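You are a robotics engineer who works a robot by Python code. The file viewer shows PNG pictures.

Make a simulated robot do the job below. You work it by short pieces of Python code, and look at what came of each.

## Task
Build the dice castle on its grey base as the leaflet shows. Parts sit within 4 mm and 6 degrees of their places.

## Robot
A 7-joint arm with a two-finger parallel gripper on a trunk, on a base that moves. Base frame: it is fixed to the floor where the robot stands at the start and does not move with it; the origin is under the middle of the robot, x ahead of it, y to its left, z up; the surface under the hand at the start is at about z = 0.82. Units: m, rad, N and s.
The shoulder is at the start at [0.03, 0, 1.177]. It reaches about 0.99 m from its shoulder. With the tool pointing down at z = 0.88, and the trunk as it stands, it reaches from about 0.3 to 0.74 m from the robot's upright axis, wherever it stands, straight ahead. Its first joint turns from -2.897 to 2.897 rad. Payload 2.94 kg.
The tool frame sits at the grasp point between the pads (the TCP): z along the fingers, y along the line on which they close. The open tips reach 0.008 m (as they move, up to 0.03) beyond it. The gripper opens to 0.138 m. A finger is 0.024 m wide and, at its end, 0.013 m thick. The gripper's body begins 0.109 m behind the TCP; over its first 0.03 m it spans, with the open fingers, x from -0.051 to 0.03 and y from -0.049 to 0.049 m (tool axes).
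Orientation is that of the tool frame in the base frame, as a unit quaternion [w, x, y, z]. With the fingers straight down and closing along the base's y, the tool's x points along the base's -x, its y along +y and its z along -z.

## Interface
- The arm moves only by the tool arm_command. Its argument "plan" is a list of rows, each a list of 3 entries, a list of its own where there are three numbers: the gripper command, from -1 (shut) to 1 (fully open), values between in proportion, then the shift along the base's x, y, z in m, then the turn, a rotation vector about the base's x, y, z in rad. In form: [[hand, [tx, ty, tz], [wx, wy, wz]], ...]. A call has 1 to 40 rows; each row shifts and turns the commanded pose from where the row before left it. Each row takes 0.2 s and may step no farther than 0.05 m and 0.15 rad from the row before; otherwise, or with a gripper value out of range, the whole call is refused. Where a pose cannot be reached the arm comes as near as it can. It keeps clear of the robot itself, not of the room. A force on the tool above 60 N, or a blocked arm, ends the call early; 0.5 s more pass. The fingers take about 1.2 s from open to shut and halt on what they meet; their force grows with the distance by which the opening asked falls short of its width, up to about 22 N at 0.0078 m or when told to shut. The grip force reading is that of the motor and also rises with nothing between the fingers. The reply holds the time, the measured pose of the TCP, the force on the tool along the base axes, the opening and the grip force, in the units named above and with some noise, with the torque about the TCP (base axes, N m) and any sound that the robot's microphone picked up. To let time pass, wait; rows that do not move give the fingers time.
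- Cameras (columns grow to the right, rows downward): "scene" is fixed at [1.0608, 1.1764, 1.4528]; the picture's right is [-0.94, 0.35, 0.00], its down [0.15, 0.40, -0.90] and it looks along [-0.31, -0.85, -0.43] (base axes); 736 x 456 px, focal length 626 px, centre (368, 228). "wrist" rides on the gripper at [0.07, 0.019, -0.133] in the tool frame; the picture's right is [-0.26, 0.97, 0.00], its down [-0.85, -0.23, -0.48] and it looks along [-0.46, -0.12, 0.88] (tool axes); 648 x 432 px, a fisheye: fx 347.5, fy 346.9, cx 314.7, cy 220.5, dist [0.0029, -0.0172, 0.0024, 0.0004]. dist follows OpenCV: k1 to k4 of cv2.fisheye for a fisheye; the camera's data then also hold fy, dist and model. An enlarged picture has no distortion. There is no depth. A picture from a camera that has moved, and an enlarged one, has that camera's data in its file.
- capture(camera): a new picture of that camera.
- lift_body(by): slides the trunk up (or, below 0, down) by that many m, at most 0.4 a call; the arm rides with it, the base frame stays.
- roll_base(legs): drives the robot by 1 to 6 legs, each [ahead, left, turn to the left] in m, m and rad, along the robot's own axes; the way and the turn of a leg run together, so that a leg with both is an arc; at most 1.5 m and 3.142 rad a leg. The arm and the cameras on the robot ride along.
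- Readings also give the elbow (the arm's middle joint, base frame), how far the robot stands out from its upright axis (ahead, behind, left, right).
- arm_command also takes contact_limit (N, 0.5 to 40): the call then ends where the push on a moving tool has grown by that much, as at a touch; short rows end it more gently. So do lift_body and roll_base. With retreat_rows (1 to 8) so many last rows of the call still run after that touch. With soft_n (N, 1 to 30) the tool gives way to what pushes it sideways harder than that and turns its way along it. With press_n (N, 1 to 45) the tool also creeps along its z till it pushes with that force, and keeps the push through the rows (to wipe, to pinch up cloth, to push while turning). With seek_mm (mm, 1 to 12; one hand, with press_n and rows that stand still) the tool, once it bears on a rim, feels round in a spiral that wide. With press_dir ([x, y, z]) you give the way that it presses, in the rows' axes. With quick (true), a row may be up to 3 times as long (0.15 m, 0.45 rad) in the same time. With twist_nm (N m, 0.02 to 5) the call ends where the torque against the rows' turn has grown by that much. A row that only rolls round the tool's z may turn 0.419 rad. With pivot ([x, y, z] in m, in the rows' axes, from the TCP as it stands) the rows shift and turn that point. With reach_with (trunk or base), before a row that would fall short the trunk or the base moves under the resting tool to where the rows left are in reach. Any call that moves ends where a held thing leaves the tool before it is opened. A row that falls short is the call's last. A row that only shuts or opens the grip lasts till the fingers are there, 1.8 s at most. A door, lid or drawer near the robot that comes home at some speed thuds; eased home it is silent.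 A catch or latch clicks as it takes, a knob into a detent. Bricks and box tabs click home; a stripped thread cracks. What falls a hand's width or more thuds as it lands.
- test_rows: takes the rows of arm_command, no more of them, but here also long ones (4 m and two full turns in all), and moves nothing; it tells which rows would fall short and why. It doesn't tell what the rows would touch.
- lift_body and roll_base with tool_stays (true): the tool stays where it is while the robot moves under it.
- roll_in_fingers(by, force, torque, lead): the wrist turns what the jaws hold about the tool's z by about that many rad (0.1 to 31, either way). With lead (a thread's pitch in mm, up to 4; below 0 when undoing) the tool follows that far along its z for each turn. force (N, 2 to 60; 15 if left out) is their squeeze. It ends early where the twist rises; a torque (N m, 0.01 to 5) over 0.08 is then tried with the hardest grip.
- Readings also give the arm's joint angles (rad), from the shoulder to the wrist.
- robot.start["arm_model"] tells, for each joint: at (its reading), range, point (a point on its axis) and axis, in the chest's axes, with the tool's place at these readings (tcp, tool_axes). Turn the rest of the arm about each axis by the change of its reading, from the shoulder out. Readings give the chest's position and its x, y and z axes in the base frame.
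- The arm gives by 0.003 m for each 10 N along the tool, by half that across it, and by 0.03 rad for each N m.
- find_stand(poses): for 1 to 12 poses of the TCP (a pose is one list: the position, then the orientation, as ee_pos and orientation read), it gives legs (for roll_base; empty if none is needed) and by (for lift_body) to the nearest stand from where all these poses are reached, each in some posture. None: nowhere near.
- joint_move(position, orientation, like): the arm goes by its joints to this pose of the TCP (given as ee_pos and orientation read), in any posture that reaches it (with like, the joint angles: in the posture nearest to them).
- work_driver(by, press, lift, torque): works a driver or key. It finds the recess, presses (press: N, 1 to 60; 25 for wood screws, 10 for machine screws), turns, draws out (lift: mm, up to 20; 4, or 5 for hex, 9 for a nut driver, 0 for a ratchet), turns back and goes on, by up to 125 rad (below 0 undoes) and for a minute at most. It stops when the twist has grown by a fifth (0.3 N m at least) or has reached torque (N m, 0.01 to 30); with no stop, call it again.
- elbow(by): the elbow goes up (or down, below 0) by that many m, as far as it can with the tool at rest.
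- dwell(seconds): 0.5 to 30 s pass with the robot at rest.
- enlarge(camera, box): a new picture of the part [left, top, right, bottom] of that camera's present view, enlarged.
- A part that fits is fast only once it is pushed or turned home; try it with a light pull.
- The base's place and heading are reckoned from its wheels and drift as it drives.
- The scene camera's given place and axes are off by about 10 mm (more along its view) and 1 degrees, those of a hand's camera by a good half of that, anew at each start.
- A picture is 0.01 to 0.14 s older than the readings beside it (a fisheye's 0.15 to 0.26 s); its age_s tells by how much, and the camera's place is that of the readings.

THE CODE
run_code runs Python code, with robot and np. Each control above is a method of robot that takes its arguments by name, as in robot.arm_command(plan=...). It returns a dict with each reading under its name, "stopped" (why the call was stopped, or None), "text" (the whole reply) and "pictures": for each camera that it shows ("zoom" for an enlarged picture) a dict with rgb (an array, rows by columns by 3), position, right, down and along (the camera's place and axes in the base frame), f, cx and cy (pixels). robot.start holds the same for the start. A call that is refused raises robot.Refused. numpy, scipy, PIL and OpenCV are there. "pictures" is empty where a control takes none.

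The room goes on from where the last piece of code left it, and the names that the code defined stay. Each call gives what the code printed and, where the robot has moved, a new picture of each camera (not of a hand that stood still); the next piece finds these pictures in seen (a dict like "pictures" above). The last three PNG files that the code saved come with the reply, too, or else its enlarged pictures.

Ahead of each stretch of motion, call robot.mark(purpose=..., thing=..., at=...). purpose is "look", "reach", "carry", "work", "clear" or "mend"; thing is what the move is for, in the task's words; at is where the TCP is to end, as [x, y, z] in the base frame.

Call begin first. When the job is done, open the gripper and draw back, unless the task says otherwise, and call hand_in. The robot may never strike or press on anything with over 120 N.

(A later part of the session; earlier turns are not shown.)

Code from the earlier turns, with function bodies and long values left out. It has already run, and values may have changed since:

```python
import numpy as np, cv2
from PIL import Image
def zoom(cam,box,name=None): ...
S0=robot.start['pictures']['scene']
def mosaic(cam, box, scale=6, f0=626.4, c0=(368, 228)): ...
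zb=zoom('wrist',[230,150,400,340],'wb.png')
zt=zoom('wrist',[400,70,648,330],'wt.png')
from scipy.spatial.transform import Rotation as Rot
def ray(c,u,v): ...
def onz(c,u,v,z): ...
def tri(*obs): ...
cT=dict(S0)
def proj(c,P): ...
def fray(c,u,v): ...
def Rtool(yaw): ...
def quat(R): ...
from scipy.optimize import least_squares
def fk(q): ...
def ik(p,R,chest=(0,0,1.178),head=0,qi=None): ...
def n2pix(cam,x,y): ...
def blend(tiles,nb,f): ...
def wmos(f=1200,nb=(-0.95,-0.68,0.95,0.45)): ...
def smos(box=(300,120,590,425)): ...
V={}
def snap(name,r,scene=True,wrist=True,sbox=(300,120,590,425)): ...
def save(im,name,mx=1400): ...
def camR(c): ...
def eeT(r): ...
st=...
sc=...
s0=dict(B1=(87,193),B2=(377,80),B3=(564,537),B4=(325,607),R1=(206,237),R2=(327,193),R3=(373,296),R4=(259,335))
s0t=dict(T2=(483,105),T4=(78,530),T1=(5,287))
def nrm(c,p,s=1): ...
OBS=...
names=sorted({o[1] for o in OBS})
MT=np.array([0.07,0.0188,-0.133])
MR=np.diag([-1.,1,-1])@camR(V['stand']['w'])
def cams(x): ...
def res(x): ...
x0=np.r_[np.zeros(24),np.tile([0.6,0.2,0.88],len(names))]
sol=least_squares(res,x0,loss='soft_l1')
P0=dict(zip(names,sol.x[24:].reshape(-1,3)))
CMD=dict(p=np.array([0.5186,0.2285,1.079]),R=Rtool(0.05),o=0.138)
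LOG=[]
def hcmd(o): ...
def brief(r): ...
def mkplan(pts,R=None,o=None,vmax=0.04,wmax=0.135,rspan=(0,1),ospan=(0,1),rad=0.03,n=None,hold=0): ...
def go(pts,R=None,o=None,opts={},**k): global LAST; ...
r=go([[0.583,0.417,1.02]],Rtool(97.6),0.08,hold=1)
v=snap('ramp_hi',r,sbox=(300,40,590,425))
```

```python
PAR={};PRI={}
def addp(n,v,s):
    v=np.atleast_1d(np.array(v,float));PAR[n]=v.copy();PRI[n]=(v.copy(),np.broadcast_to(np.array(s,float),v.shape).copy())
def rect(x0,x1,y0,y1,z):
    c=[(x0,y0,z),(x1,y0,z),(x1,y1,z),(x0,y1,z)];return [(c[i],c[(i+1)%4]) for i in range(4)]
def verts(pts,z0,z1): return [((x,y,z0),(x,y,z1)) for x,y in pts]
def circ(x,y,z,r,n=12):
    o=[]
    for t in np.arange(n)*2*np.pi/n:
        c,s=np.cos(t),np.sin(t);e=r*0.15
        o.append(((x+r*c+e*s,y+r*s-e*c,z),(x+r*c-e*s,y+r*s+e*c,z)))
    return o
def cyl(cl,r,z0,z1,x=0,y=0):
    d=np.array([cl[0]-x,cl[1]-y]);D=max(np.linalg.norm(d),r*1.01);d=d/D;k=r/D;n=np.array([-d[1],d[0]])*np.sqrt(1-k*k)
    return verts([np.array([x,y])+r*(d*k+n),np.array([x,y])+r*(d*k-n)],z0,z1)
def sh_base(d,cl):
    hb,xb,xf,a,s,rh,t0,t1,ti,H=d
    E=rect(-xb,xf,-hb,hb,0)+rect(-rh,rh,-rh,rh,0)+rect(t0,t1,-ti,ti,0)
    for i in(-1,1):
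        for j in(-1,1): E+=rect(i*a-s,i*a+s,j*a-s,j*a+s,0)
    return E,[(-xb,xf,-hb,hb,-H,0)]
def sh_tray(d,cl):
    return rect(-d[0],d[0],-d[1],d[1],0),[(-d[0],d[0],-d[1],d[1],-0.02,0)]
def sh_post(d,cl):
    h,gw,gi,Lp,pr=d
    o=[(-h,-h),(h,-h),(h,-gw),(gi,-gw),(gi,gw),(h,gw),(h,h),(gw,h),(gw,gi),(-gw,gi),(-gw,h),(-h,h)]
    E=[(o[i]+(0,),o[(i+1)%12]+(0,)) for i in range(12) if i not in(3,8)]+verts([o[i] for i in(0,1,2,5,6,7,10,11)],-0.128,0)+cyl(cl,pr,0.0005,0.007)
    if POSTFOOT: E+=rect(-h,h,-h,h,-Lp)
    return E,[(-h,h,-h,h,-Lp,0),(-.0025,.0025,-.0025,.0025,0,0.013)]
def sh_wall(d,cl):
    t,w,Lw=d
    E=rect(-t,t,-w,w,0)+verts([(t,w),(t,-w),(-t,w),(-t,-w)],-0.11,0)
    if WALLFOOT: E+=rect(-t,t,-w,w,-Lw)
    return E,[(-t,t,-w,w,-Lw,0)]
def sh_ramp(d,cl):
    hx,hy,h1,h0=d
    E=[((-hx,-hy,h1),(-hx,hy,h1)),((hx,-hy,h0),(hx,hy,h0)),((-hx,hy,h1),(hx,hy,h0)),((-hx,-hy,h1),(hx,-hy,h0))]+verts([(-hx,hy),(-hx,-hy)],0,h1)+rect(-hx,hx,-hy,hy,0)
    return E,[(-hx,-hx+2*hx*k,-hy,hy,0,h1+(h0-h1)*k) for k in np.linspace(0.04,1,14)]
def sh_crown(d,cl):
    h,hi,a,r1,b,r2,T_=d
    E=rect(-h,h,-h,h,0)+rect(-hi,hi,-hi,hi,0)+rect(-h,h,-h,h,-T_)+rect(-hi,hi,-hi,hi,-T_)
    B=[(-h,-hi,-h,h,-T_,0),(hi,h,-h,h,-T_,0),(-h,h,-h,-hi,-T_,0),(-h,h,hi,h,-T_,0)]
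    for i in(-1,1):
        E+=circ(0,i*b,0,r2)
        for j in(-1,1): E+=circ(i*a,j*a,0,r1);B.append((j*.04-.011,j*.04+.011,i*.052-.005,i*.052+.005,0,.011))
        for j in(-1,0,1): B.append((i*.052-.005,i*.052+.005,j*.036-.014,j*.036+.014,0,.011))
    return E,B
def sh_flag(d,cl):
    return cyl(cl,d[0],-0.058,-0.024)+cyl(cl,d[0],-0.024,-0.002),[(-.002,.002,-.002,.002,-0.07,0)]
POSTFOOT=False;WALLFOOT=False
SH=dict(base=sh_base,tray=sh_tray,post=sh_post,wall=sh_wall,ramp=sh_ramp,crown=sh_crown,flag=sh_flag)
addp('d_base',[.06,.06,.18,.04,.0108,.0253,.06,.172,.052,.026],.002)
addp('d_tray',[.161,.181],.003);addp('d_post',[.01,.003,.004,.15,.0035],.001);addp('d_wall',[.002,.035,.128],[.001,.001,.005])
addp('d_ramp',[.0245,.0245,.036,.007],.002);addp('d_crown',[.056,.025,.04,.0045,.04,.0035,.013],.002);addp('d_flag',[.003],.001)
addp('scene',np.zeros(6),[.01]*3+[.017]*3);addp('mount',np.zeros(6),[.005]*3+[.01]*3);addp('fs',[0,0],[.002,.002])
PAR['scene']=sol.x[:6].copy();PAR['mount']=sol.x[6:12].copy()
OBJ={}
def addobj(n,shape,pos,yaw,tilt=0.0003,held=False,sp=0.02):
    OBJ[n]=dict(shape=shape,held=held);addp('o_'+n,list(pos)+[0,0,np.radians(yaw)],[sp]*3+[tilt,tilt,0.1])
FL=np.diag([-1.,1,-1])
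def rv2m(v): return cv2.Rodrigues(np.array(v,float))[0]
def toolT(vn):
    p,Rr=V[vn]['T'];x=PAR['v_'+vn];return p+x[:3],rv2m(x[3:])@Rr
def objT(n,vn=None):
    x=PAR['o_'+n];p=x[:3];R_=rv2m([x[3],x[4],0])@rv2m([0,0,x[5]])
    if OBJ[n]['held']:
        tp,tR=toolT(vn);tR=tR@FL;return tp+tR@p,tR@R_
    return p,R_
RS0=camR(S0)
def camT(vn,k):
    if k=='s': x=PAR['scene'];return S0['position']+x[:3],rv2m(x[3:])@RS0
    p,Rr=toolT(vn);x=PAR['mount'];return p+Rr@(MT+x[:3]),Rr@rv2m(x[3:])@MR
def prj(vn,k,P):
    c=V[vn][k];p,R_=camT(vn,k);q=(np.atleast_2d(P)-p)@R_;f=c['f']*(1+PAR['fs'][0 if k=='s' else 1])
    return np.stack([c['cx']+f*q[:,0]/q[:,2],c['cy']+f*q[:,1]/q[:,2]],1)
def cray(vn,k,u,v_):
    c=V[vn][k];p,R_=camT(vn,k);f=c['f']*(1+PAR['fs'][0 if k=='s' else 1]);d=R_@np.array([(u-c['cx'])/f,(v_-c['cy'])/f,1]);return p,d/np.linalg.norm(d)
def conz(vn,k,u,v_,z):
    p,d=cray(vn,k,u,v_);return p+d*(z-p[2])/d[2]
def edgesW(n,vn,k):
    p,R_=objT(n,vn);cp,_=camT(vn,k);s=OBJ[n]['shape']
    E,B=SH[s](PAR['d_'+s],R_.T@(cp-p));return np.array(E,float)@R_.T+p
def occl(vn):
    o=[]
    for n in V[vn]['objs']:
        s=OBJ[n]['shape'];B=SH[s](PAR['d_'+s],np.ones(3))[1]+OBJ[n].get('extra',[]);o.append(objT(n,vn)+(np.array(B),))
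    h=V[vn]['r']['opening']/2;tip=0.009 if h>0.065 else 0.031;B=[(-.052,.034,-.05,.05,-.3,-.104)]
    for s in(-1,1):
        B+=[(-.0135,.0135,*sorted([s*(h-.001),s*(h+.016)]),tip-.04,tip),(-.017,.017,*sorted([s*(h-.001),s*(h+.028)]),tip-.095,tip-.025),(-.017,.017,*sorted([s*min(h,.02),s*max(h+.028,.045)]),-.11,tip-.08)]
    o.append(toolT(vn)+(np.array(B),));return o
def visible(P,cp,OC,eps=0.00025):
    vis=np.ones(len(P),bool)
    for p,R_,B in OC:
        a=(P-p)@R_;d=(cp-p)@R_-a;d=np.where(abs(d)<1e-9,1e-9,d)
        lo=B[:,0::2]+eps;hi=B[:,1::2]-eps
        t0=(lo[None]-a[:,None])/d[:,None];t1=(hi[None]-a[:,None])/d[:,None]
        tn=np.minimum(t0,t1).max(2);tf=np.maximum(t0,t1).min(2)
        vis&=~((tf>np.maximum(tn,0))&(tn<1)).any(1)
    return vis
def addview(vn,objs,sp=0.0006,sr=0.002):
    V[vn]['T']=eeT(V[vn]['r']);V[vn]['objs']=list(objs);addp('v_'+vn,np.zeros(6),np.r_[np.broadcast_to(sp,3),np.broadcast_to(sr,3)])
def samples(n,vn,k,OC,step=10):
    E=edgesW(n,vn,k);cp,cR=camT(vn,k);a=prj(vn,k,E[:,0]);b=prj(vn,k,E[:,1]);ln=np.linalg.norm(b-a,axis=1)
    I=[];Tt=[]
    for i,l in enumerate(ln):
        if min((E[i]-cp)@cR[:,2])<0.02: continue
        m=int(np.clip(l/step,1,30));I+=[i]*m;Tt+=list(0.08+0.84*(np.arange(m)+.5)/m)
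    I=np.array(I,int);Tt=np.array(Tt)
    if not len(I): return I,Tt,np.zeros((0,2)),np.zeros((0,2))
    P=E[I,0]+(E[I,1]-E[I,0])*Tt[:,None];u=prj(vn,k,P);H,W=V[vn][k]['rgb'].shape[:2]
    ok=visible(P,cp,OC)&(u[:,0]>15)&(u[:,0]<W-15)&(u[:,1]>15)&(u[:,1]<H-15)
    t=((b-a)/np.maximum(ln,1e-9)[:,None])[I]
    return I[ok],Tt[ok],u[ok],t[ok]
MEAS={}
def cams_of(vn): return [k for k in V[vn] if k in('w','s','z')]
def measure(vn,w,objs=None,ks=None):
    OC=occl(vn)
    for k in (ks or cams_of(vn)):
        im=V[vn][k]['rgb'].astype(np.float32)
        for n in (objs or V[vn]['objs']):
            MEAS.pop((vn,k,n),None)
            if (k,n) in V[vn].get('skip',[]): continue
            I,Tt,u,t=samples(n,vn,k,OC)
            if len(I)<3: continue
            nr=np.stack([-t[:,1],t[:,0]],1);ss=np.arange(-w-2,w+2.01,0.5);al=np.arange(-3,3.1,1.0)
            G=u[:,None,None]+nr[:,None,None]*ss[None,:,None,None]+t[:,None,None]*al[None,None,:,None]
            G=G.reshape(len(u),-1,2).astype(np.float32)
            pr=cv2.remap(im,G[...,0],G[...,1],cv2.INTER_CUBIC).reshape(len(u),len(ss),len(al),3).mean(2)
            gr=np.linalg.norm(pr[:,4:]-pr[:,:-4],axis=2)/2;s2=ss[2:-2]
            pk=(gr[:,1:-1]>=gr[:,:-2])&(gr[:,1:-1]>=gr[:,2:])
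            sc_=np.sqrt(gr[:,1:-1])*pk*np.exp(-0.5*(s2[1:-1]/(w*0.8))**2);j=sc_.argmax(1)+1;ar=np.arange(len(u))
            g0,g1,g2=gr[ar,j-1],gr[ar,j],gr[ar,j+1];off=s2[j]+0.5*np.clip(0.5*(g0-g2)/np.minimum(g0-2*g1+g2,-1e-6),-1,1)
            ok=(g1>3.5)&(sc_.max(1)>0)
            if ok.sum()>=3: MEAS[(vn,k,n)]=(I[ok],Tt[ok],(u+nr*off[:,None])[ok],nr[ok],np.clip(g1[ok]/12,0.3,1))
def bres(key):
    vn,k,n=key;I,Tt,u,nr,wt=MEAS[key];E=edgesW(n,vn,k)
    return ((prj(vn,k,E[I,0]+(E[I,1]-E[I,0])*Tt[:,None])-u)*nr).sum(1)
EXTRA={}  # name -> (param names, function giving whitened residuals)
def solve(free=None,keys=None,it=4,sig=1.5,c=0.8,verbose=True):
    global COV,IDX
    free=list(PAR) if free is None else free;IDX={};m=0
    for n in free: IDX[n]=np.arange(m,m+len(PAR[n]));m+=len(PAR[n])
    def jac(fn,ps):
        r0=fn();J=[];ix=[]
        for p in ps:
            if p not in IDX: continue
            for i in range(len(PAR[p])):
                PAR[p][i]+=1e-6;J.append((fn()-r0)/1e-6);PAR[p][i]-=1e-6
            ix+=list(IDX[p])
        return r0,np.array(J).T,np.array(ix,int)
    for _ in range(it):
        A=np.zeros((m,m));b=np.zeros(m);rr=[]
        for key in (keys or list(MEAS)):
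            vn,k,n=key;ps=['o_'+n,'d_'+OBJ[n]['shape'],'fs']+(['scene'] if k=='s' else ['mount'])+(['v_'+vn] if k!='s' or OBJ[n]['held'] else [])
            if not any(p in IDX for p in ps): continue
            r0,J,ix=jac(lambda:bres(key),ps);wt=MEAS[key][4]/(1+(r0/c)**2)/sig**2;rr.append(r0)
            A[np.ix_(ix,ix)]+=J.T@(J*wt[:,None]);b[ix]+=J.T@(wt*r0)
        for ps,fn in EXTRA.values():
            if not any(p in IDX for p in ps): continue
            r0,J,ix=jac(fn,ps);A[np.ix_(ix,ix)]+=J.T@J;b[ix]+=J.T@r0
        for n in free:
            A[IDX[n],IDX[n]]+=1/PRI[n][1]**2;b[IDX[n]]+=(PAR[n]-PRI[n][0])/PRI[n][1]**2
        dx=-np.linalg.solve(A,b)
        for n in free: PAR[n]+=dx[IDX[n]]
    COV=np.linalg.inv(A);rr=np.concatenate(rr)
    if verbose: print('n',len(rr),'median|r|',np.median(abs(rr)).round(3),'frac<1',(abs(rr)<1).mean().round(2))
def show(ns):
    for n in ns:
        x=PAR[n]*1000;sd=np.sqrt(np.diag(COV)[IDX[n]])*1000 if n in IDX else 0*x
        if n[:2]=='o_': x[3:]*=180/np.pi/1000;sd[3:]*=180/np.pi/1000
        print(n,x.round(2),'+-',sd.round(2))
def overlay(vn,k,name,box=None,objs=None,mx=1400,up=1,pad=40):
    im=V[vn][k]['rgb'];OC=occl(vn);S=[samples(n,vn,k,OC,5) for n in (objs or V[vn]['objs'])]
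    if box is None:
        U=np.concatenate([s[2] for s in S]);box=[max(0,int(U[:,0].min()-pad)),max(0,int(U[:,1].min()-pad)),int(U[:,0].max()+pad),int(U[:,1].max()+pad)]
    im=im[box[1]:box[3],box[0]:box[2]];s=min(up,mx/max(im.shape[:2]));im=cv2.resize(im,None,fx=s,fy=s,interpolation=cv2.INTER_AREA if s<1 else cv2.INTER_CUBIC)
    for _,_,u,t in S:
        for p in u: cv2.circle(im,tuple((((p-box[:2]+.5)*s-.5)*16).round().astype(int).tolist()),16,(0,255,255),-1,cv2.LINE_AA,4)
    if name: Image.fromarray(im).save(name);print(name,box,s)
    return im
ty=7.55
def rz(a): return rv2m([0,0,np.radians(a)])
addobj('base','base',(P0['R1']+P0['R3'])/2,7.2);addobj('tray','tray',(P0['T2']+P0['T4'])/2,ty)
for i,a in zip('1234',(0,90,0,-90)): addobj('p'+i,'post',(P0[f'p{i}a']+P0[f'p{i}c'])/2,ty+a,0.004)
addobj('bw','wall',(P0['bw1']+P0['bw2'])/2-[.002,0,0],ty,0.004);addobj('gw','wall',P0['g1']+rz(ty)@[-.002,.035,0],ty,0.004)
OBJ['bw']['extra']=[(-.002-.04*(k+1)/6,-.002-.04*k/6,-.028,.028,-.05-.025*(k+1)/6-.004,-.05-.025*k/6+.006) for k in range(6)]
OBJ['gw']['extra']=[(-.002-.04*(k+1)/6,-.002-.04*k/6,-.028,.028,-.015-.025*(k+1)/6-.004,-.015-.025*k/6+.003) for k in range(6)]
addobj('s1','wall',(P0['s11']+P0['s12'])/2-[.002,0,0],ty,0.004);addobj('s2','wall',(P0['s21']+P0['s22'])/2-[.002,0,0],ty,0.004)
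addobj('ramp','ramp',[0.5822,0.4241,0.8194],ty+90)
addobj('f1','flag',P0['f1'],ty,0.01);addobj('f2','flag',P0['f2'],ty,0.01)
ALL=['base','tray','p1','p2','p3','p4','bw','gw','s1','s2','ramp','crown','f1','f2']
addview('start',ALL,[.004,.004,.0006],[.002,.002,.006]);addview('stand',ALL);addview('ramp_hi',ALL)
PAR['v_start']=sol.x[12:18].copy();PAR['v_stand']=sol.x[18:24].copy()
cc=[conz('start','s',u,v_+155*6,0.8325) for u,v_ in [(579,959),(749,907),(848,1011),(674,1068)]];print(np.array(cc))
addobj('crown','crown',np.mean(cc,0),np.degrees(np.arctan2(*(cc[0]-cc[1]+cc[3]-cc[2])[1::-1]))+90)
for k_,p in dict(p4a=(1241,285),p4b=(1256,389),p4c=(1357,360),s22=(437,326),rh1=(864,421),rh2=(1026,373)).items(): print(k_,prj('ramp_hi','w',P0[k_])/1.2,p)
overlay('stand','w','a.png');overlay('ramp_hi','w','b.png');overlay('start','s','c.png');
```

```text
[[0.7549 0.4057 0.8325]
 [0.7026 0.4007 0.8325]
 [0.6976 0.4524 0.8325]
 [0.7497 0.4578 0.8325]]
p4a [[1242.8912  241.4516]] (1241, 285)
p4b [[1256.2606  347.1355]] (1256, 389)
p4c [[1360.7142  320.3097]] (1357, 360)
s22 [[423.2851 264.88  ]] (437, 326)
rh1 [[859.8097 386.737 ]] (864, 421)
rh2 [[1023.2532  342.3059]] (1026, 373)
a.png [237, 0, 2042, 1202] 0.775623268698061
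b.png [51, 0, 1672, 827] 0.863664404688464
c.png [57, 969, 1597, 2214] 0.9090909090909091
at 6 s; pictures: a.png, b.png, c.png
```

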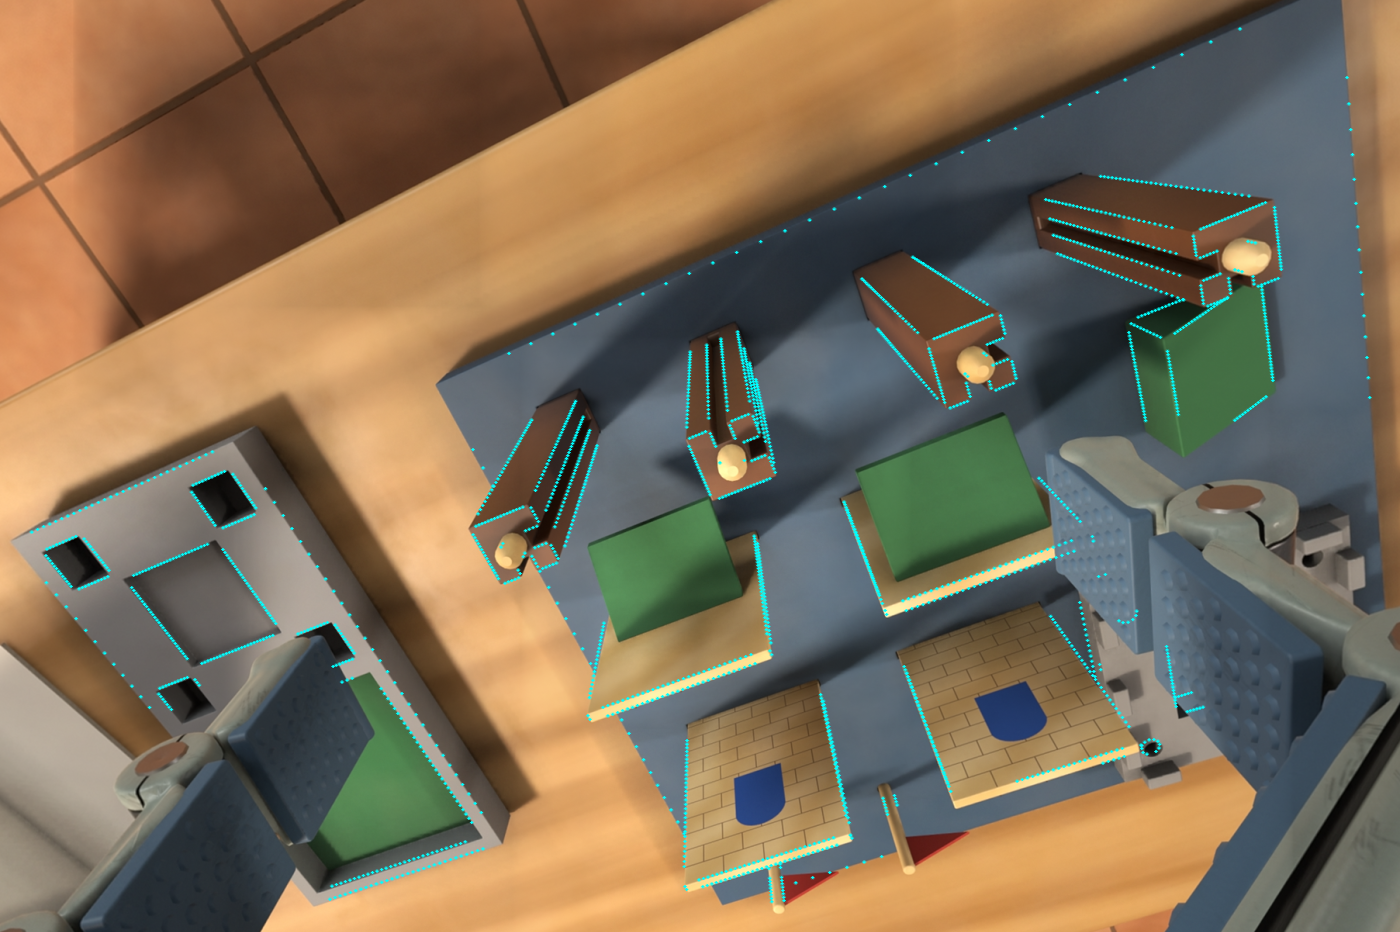

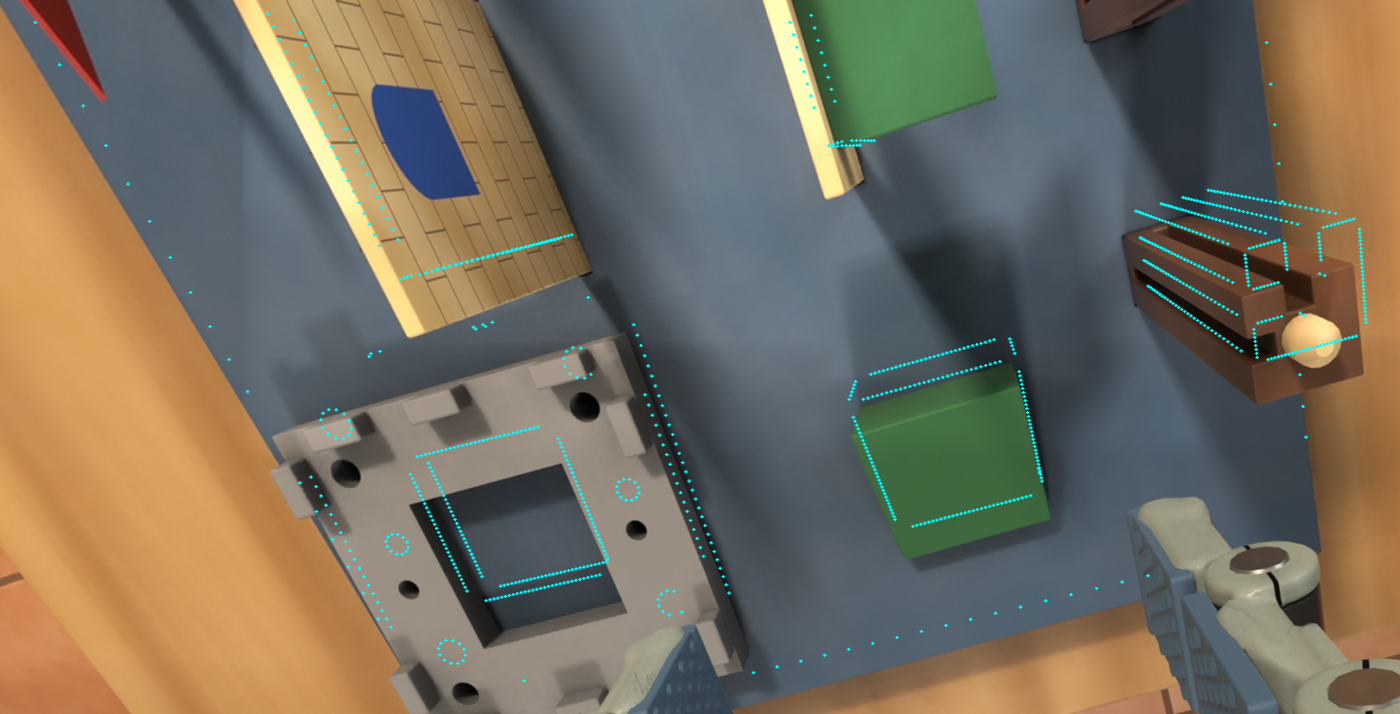

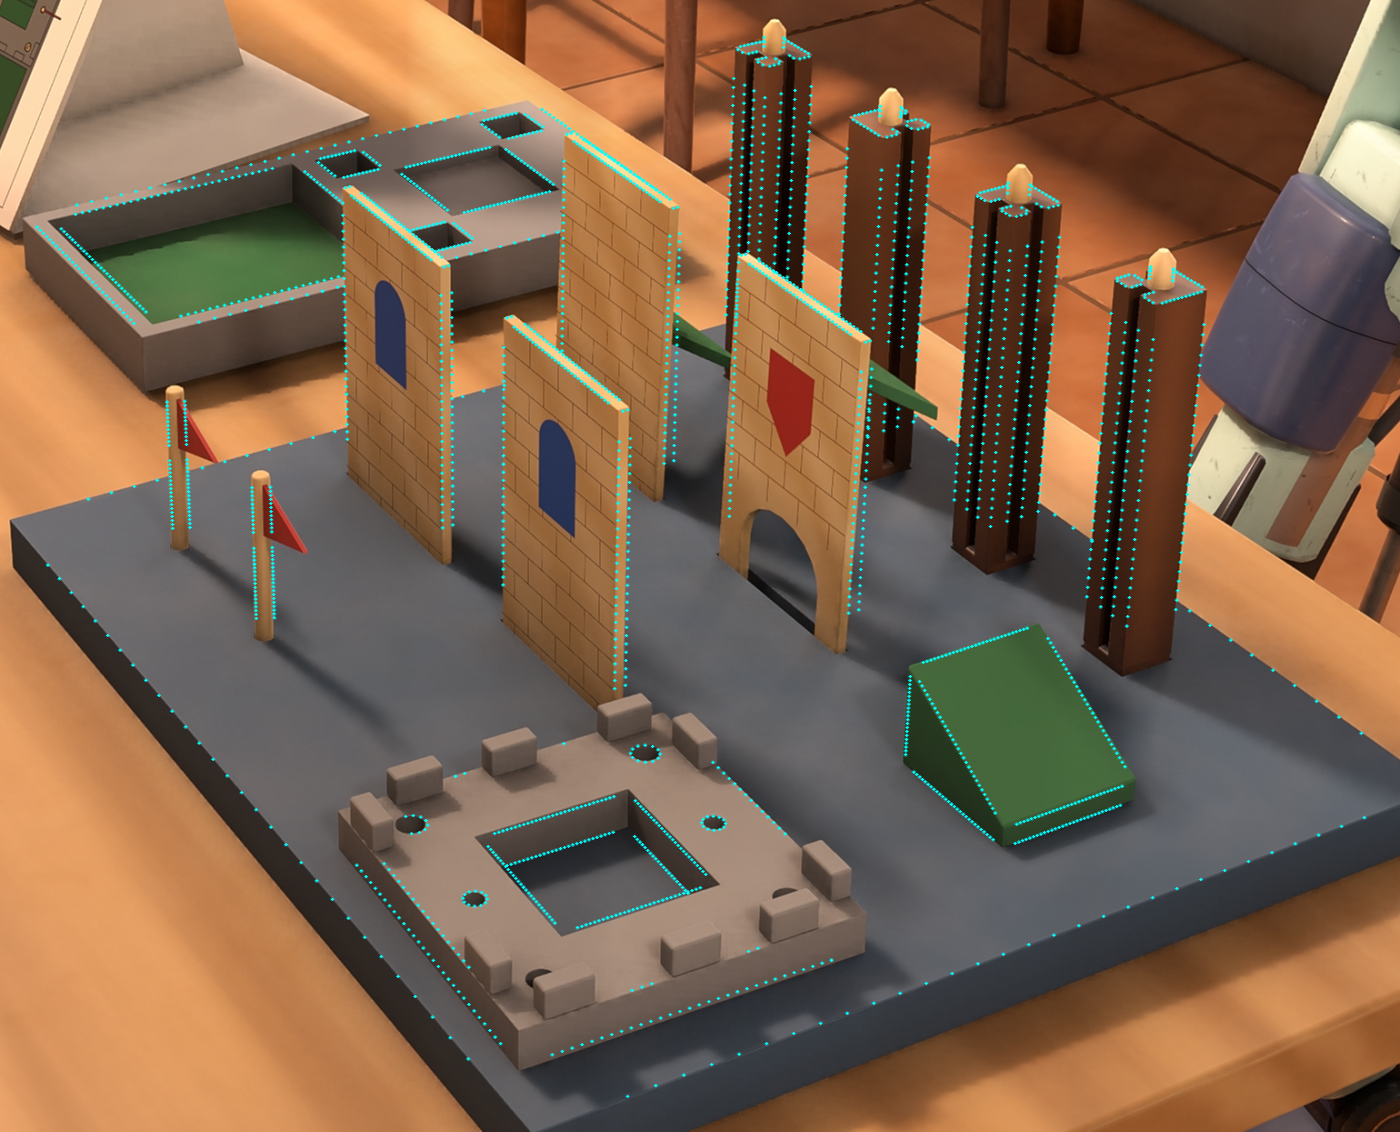

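```python
def addpts(name,vn,k,lst,sig=2.):
    ps=list({'o_'+o for o,_,_ in lst})+['fs','v_'+vn]+(['scene'] if k=='s' else ['mount'])
    def fn():
        o_=[]
        for o,pl,u in lst:
            p,R_=objT(o,vn);o_.append((prj(vn,k,p+R_@np.array(pl,float))[0]-u)/sig)
        return np.concatenate(o_)
    EXTRA[name]=(ps,fn)
A12=lambda u,v:np.array([u,v])*1.2
addpts('tmp','ramp_hi','w',[('p4',(.01,.01,0),A12(1241,285)),('p4',(-.01,.01,0),A12(1256,389)),('p4',(-.01,-.01,0),A12(1357,360)),('s2',(.002,.035,0),A12(437,326)),('gw',(.002,.035,0),A12(839,191)),
 ('crown',(-.026,-.026,0),A12(438,487)),('crown',(-.026,.026,0),A12(585,448)),('crown',(.026,.026,0),A12(648,591)),('crown',(.026,-.026,0),A12(510,626)),('tray',(.161,.181,0),A12(496,752))],0.7)
addp('cap',[.014,.012,.015,.012,.04],.005)
def addcaps(vn,pts,sig=2.):
    addp('cz_'+vn,[-.02,V[vn]['r']['opening']],[.03,.0005])
    def fn():
        xd,yd,xp,yp,L_=PAR['cap'];z,o=PAR['cz_'+vn];p,R_=toolT(vn)
        Pp=np.array([(xd,-o/2-yd,z),(xp,-o/2-yp,z-L_),(xd,o/2+yd,z),(xp,o/2+yp,z-L_)])
        return ((prj(vn,'w',Pp@R_.T+p)-pts)/sig).ravel()
    EXTRA['cap_'+vn]=(['cap','cz_'+vn,'mount','fs'],fn)
addcaps('stand',np.array([(370,816),(185,1027),(1519,536),(1746,684)])*1.2)
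addcaps('ramp_hi',np.array([(585,710),(478,870),(1257,540),(1362,664)])*1.2)
for n in ['p1','p2','p3','p4','bw','gw','s1','s2','f1','f2']: PRI['o_'+n][1][3:5]=0.03
PAR['o_bw'][4]=-0.025;PAR['o_gw'][4]=-0.025;PAR['o_f1'][4]=0.01;PAR['d_base'][7]=.174;PAR['d_base'][2]=.182;PAR['d_crown'][1]=.026
EXTRA['ontray']=(['o_tray','o_ramp','o_crown','d_crown'],lambda:np.array([PAR['o_ramp'][2]-PAR['o_tray'][2],PAR['o_crown'][2]-PAR['d_crown'][6]-PAR['o_tray'][2]])/0.0002)
V['start']['skip']=[('w',n) for n in ['p1','bw','s1','s2','f1','f2','crown','ramp','gw']];V['stand']['skip']=[('w','crown')]
for w in (8,5):
    measure('start',w);measure('stand',w,ks=['w']);solve(it=3,c=w/3)
del EXTRA['tmp']
for w in (6,4,3,2.5):
    measure('start',w);measure('stand',w,ks=['w']);measure('ramp_hi',w,ks=['w']);solve(it=3,c=w/4)
show(PAR)
overlay('stand','w','a.png');overlay('ramp_hi','w','b.png');
```

```text
n 3583 median|r| 0.185 frac<1 0.96
n 3635 median|r| 0.173 frac<1 0.97
n 4347 median|r| 0.164 frac<1 0.96
n 4359 median|r| 0.154 frac<1 0.98
n 4356 median|r| 0.149 frac<1 0.98
n 4353 median|r| 0.148 frac<1 0.98
d_base [ 60.1   60.14 180.63  40.14  10.29  25.58  60.13 172.74  52.32  26.  ] +- [0.23 0.23 0.66 0.15 0.06 0.11 0.26 0.64 0.21 2.  ]
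d_tray [160.45 180.45] +- [0.59 0.65]
d_post [  9.92   2.43   4.   150.     4.07] +- [0.04 0.02 1.   1.   0.08]
d_wall [  1.93  34.71 128.  ] +- [0.02 0.13 5.  ]
d_ramp [24.99 25.02 34.86  7.01] +- [0.1  0.1  0.21 0.17]
d_crown [56.2  26.14 40.15  4.42 40.17  3.24 13.84] +- [0.21 0.1  0.16 0.07 0.18 0.07 0.1 ]
d_flag [2.93] +- [0.07]
scene [ -5.75   5.23 -10.85 -15.52 -16.31  15.55] +- [2.59 3.7  3.8  0.56 0.54 1.92]
mount [ 4.84  5.04 -1.7  -1.73 -6.31  6.73] +- [0.63 0.39 3.51 1.24 1.29 1.38]
fs [-0.75 -1.03] +- [1.63 1.  ]
o_base [575.59 -21.41 828.42  -0.     0.     7.64] +- [0.97 1.34 3.66 0.02 0.02 0.11]
o_tray [642.46 321.15 822.17  -0.     0.     7.93] +- [0.74 0.63 3.66 0.02 0.02 0.11]
o_p1 [536.82 169.86 956.71  -0.06  -0.05   7.75] +- [0.66 0.74 3.55 0.1  0.08 0.33]
o_p2 [527.12 239.41 956.67  -0.01  -0.03  97.91] +- [0.58 0.59 3.55 0.07 0.08 0.29]
o_p3 [517.36 308.91 956.62  -0.    -0.05   7.82] +- [0.53 0.53 3.55 0.09 0.09 0.26]
o_p4 [507.7  378.42 956.56  -0.03  -0.   -82.1 ] +- [0.51 0.57 3.55 0.06 0.05 0.19]
o_bw [609.86 200.29 935.86   0.13  -1.78   7.82] +- [0.73 0.7  3.56 0.14 0.11 0.16]
o_gw [594.59 309.52 935.68   0.12  -1.75   7.81] +- [0.63 0.57 3.56 0.12 0.1  0.15]
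o_s1 [697.99 212.53 935.82  -0.07  -0.08   7.82] +- [0.94 0.74 3.56 0.13 0.1  0.15]
o_s2 [682.77 321.9  935.76   0.01  -0.1    7.83] +- [0.84 0.64 3.56 0.09 0.09 0.14]
o_ramp [576.7  428.59 822.51   0.     0.    97.88] +- [0.59 0.71 3.66 0.02 0.02 0.18]
o_f1 [775.07 203.85 881.54  -0.21  -0.33   7.55] +- [ 1.21  0.93 20.    1.43  0.57  5.73]
o_f2 [766.47 268.4  881.43  -0.43   0.3    7.55] +- [ 1.18  1.15 20.    1.16  0.52  5.73]
v_start [ 3.88 -0.37 -0.43 -0.29 -0.54 10.19] +- [0.82 1.14 0.44 1.47 1.37 1.47]
v_stand [-0.07 -0.07  0.48 -0.79  0.13 10.36] +- [0.55 0.54 0.38 1.26 1.26 1.37]
v_ramp_hi [  0.06  -0.02  -0.03  -0.34   1.21 -12.28] +- [0.56 0.55 0.42 1.33 1.36 1.38]
o_crown [720.72 435.99 836.17  -0.    -0.    96.2 ] +- [0.94 0.85 3.64 0.02 0.02 0.12]
cap [12.18 13.16 12.25 14.16 39.51] +- [1.   0.86 1.   0.87 0.75]
cz_stand [-14.72 137.64] +- [3.81 0.47]
cz_ramp_hi [ 3.51 80.97] +- [3.93 0.47]
a.png [234, 0, 2046, 1201] 0.7726269315673289
b.png [37, 0, 1668, 865] 0.8583690987124464
at 6 s; pictures: a.png, b.png
```

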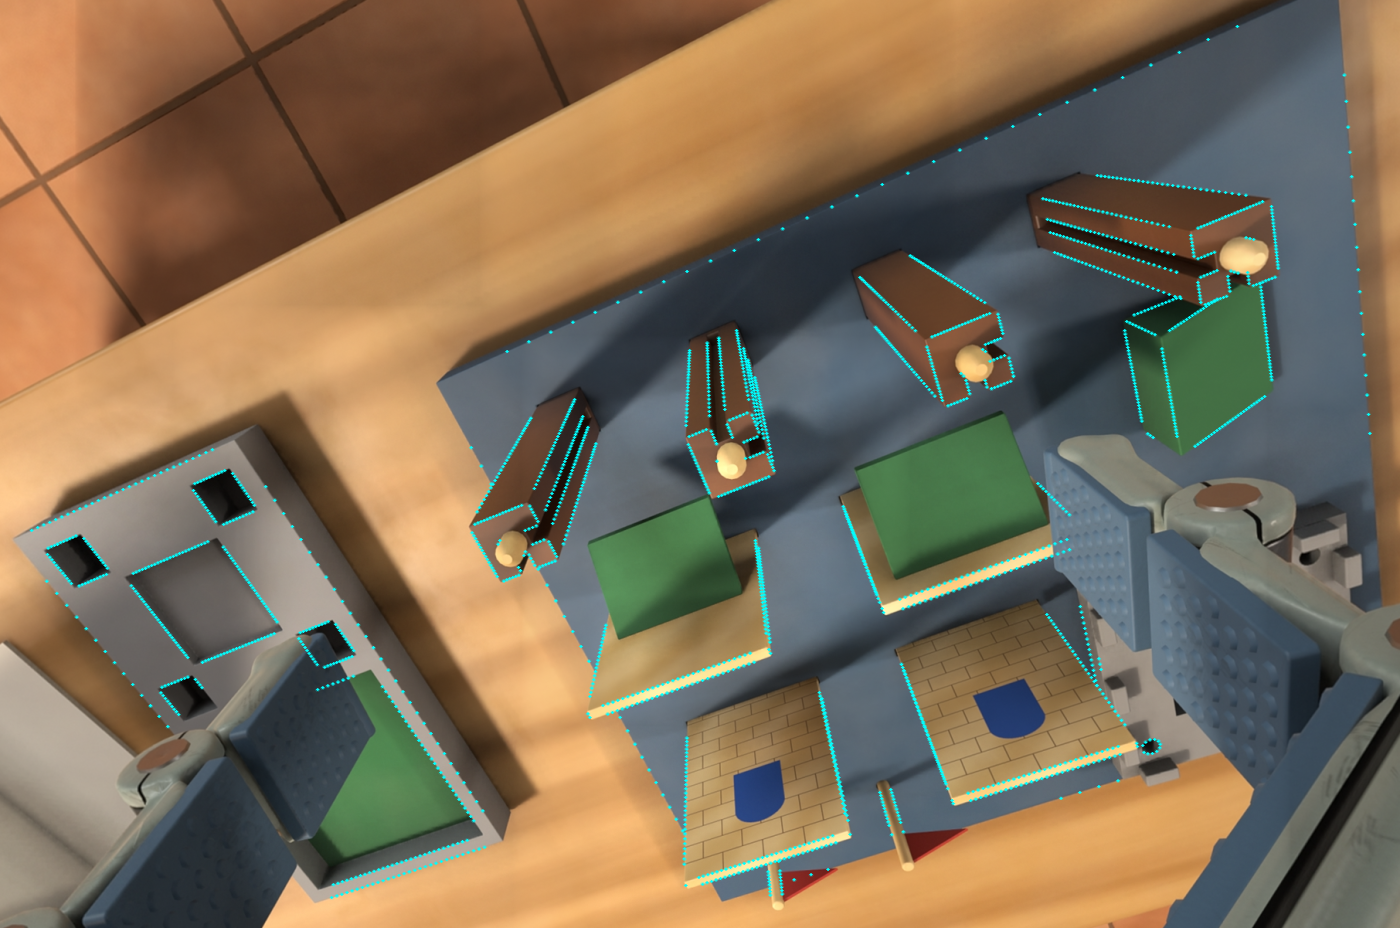

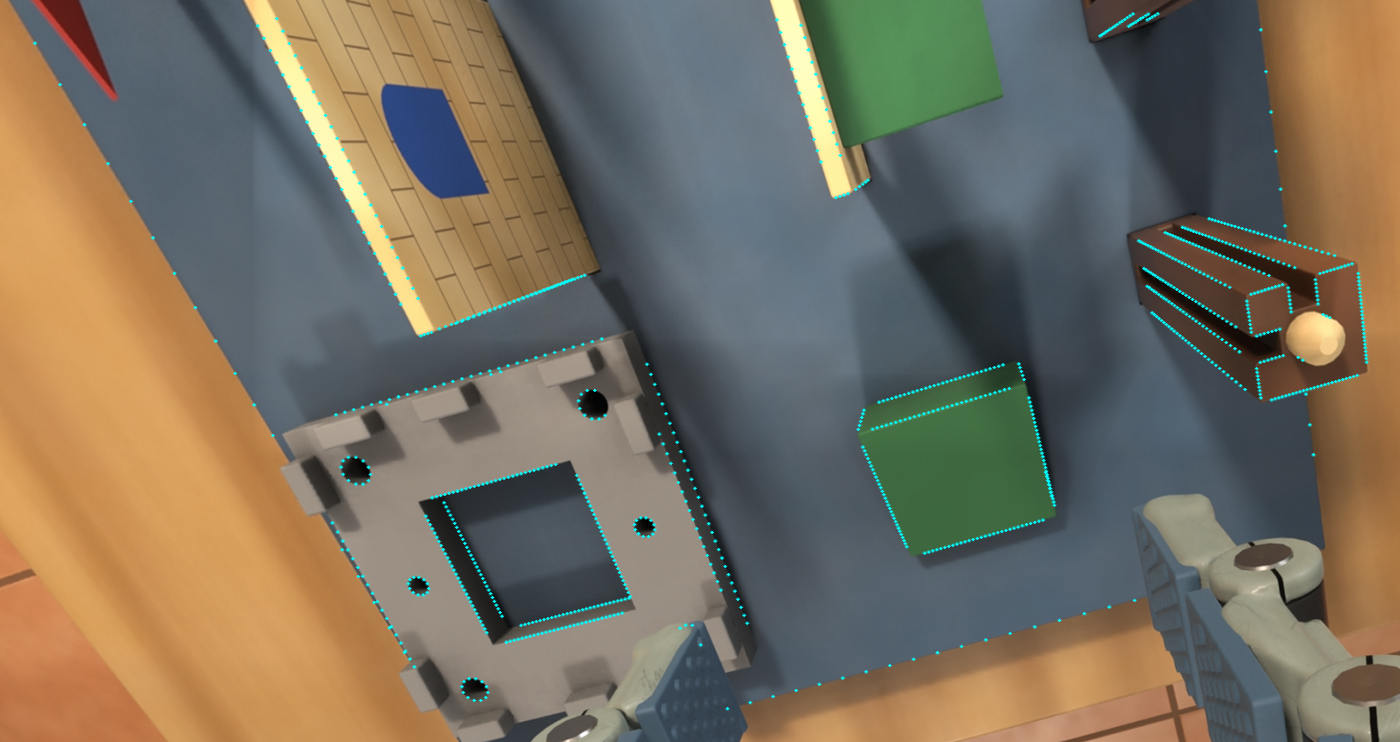

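```python
def fixd(n,idx,vals,s=0.00003):
    for i,x in zip(idx,vals): PRI[n][0][i]=x;PRI[n][1][i]=s
fixd('d_base',[0,1,2,3],[.06,.06,.18,.04]);fixd('d_tray',[0,1],[.16,.18]);fixd('d_crown',[0,2,4],[.056,.04,.04]);fixd('d_post',[2],[.0045])
for vn in ('stand','ramp_hi'): PRI['v_'+vn][1][:]=[.001,.001,.001,.003,.003,.012]
PRI['v_start'][1][5]=0.012
def addtips(vn,pts,z=None):
    addp('tz_'+vn,[0.008 if z else 0.025,0.012],[.0005 if z else .02,.0007])
    def fn():
        z,x=PAR['tz_'+vn];o=V[vn]['r']['opening'];p,R_=toolT(vn)
        Pp=np.array([(x,-o/2,z),(-x,-o/2,z),(x,o/2,z),(-x,o/2,z)])
        return ((prj(vn,'w',Pp@R_.T+p)-pts)/5).ravel()
    EXTRA['tip_'+vn]=(['tz_'+vn,'mount','fs'],fn)
addtips('stand',np.array([(543,683),(601,790),(1321,485),(1333,614)])*1.2,True)
addtips('ramp_hi',np.array([(713,603),(757,706),(1129,491),(1149,606)])*1.2)
solve(it=4,c=0.6);show(['scene','mount','fs','o_base','o_tray','o_ramp','v_stand','v_ramp_hi','tz_stand','tz_ramp_hi','cap','cz_stand','cz_ramp_hi','d_base','d_post','d_wall','d_ramp','d_crown'])
print(EXTRA['tip_stand'][1]()*5,EXTRA['tip_ramp_hi'][1]()*5)
def crop(vn,k,P,half=100,up=4,marks=[]):
    u=prj(vn,k,P)[0];x0,y0=int(u[0]-half),int(u[1]-half)
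    im=cv2.warpAffine(V[vn][k]['rgb'],np.array([[up,0,-x0*up],[0,up,-y0*up]],float),(int(2*half*up),int(2*half*up)),flags=cv2.INTER_CUBIC)
    for m in marks:
        q=(prj(vn,k,m)[0]-[x0,y0])*up;cv2.circle(im,(int(q[0]*16),int(q[1]*16)),28,(255,0,0),-1,cv2.LINE_AA,4)
    return im
def L2W(n,p,vn=None):
    t,R_=objT(n,vn);return t+R_@np.array(p,float)
gam=lambda im:(255*(im/255.)**0.55).astype(np.uint8)
a=crop('start','s',L2W('base',(-.0255,-.0255,0)),40,6,[L2W('base',(-.0255,-.0255,-z)) for z in np.arange(0,.011,.002)])
b=crop('start','w',L2W('base',(-.04,.04,-.005)),48,5,[L2W('base',(-.04+.01025,.04-.01025,-z)) for z in np.arange(0,.021,.004)])
c=crop('start','s',L2W('p3',(.01,0,-.13)),40,6,[L2W('p3',(.01,.0024,-z)) for z in np.arange(.128,.137,.002)])
Image.fromarray(gam(np.hstack([a,b,c]))).save('a.png')
```

```text
n 4353 median|r| 0.152 frac<1 0.98
scene [ -2.06  -1.18   1.51 -15.64 -16.67   8.68] +- [3.67 2.59 1.44 0.54 0.53 4.16]
mount [  5.85   5.18 -14.86  -1.4   -6.17   6.85] +- [0.48 0.4  0.92 1.52 1.58 1.46]
fs [-0.84 -0.19] +- [1.46 0.99]
o_base [572.66 -21.28 842.34  -0.    -0.     7.25] +- [1.62 0.76 1.05 0.02 0.02 0.24]
o_tray [641.59 319.88 836.05  -0.     0.     7.53] +- [0.74 0.85 1.04 0.02 0.02 0.24]
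o_ramp [576.8  427.54 836.38   0.     0.    97.45] +- [0.84 0.74 1.04 0.02 0.02 0.28]
v_stand [-0.04 -0.28  0.5  -0.76  0.26  3.72] +- [0.79 0.73 0.5  1.54 1.59 4.26]
v_ramp_hi [  0.09   0.09  -0.    -0.58   1.91 -19.97] +- [0.81 0.74 0.52 1.67 1.62 4.26]
tz_stand [ 8.27 11.94] +- [0.5  0.35]
tz_ramp_hi [27.51 11.88] +- [1.23 0.37]
cap [12.96 13.37 13.03 14.4  39.63] +- [0.67 0.66 0.67 0.66 0.69]
cz_stand [-27.41 137.72] +- [1.36 0.44]
cz_ramp_hi [-9.1 80.9] +- [1.51 0.43]
d_base [ 59.99  60.   180.01  40.01  10.26  25.52  59.93 172.2   52.19  26.  ] +- [0.03 0.03 0.03 0.03 0.05 0.06 0.14 0.12 0.09 2.  ]
d_post [  9.89   2.43   4.5  150.     4.06] +- [0.01 0.02 0.03 1.   0.08]
d_wall [  1.93  34.6  128.  ] +- [0.02 0.04 5.  ]
d_ramp [24.92 24.94 34.8   7.02] +- [0.05 0.05 0.17 0.17]
d_crown [56.01 26.07 40.    4.4  40.    3.24 13.84] +- [0.02 0.04 0.03 0.07 0.03 0.07 0.08]
[-2.3108  1.6376 -2.9061  0.8457  1.5939 -1.2309  2.7738 -0.0703] [-0.3245 -2.1538 -0.1963 -1.7375 -0.3683  1.5818  2.7815  1.6308]
at 6 s; pictures: a.png
```

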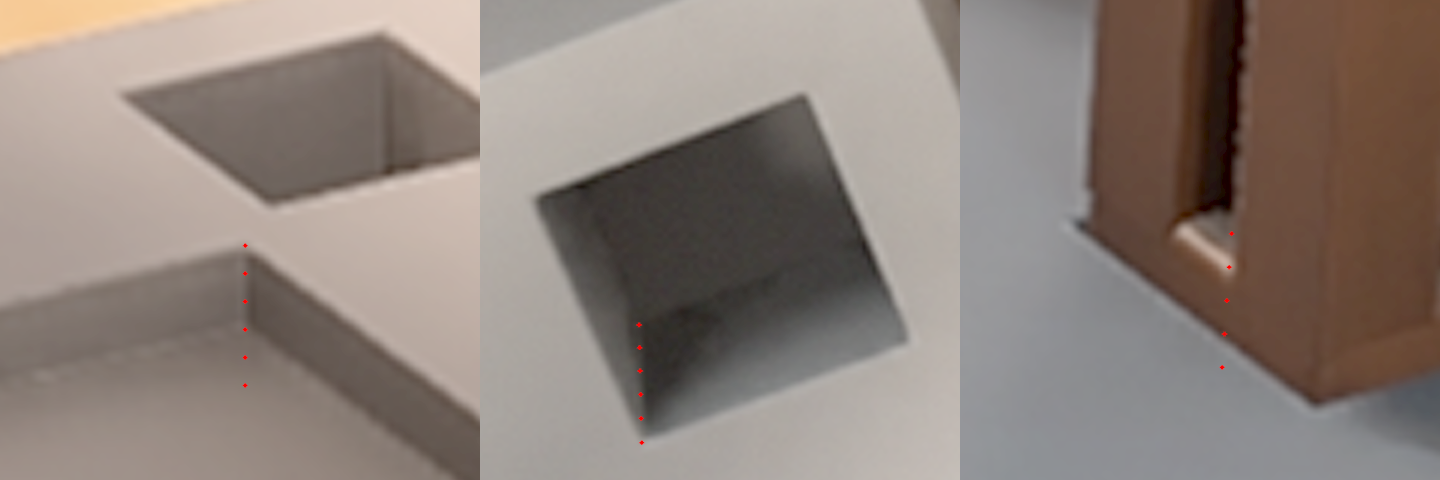

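```python
def yawof(M): return np.degrees(np.arctan2(M[1,0],M[0,0]))
def tinfo(vn):
    p,R_=toolT(vn);print(vn,'true tool',p,'yaw %.2f'%yawof(R_@FL),'z',R_[:,2],'corr',PAR['v_'+vn]*1000)
tinfo('ramp_hi')
p,R_=toolT('ramp_hi')
Image.fromarray(crop('ramp_hi','s',p,260,1.5,[p+R_@np.array([x,y,.0275]) for x in(-.012,.012) for y in(-.0404,.0404)])).save('b.png')
CMD['p']=V['ramp_hi']['T'][0].copy()
tgt=L2W('ramp',(-.006,0,0));tgt[2]=0.876
r=go([tgt],Rtool(98.3),0.066,vmax=0.035,hold=1)
v=snap('ramp_lo',r,sbox=(420,250,560,370))
addview('ramp_lo',ALL,.001,[.003,.003,.012]);PAR['v_ramp_lo'][5]=-0.02
overlay('ramp_lo','w','a.png',box=[300,0,2000,1200],mx=1100);
```

```text
ramp_hi true tool [0.5838 0.4146 1.0197] yaw 96.56 z [-0.0018 -0.0034 -1.    ] corr [  0.0865   0.0867  -0.0039  -0.5782   1.9069 -19.9666]
8 rows t=7.4 ee=[0.5758 0.4217 0.8759] yaw=98.19 z_axis=[-0.0004  0.0056 -1.    ] F=[0.6, 0.7, -0.2] T=[0.0, 0.02, 0.0] open=0.0655 grip=0.0 stopped=None | ee-cmd=[-1.7744  0.1136 -0.1   ]
   ["joints allow a turn about the tool's z of: [5.061, -2.443]"]
a.png [300, 0, 2000, 1200] 0.6470588235294118
at 7 s; pictures: scene, wrist, b.png, a.png
```

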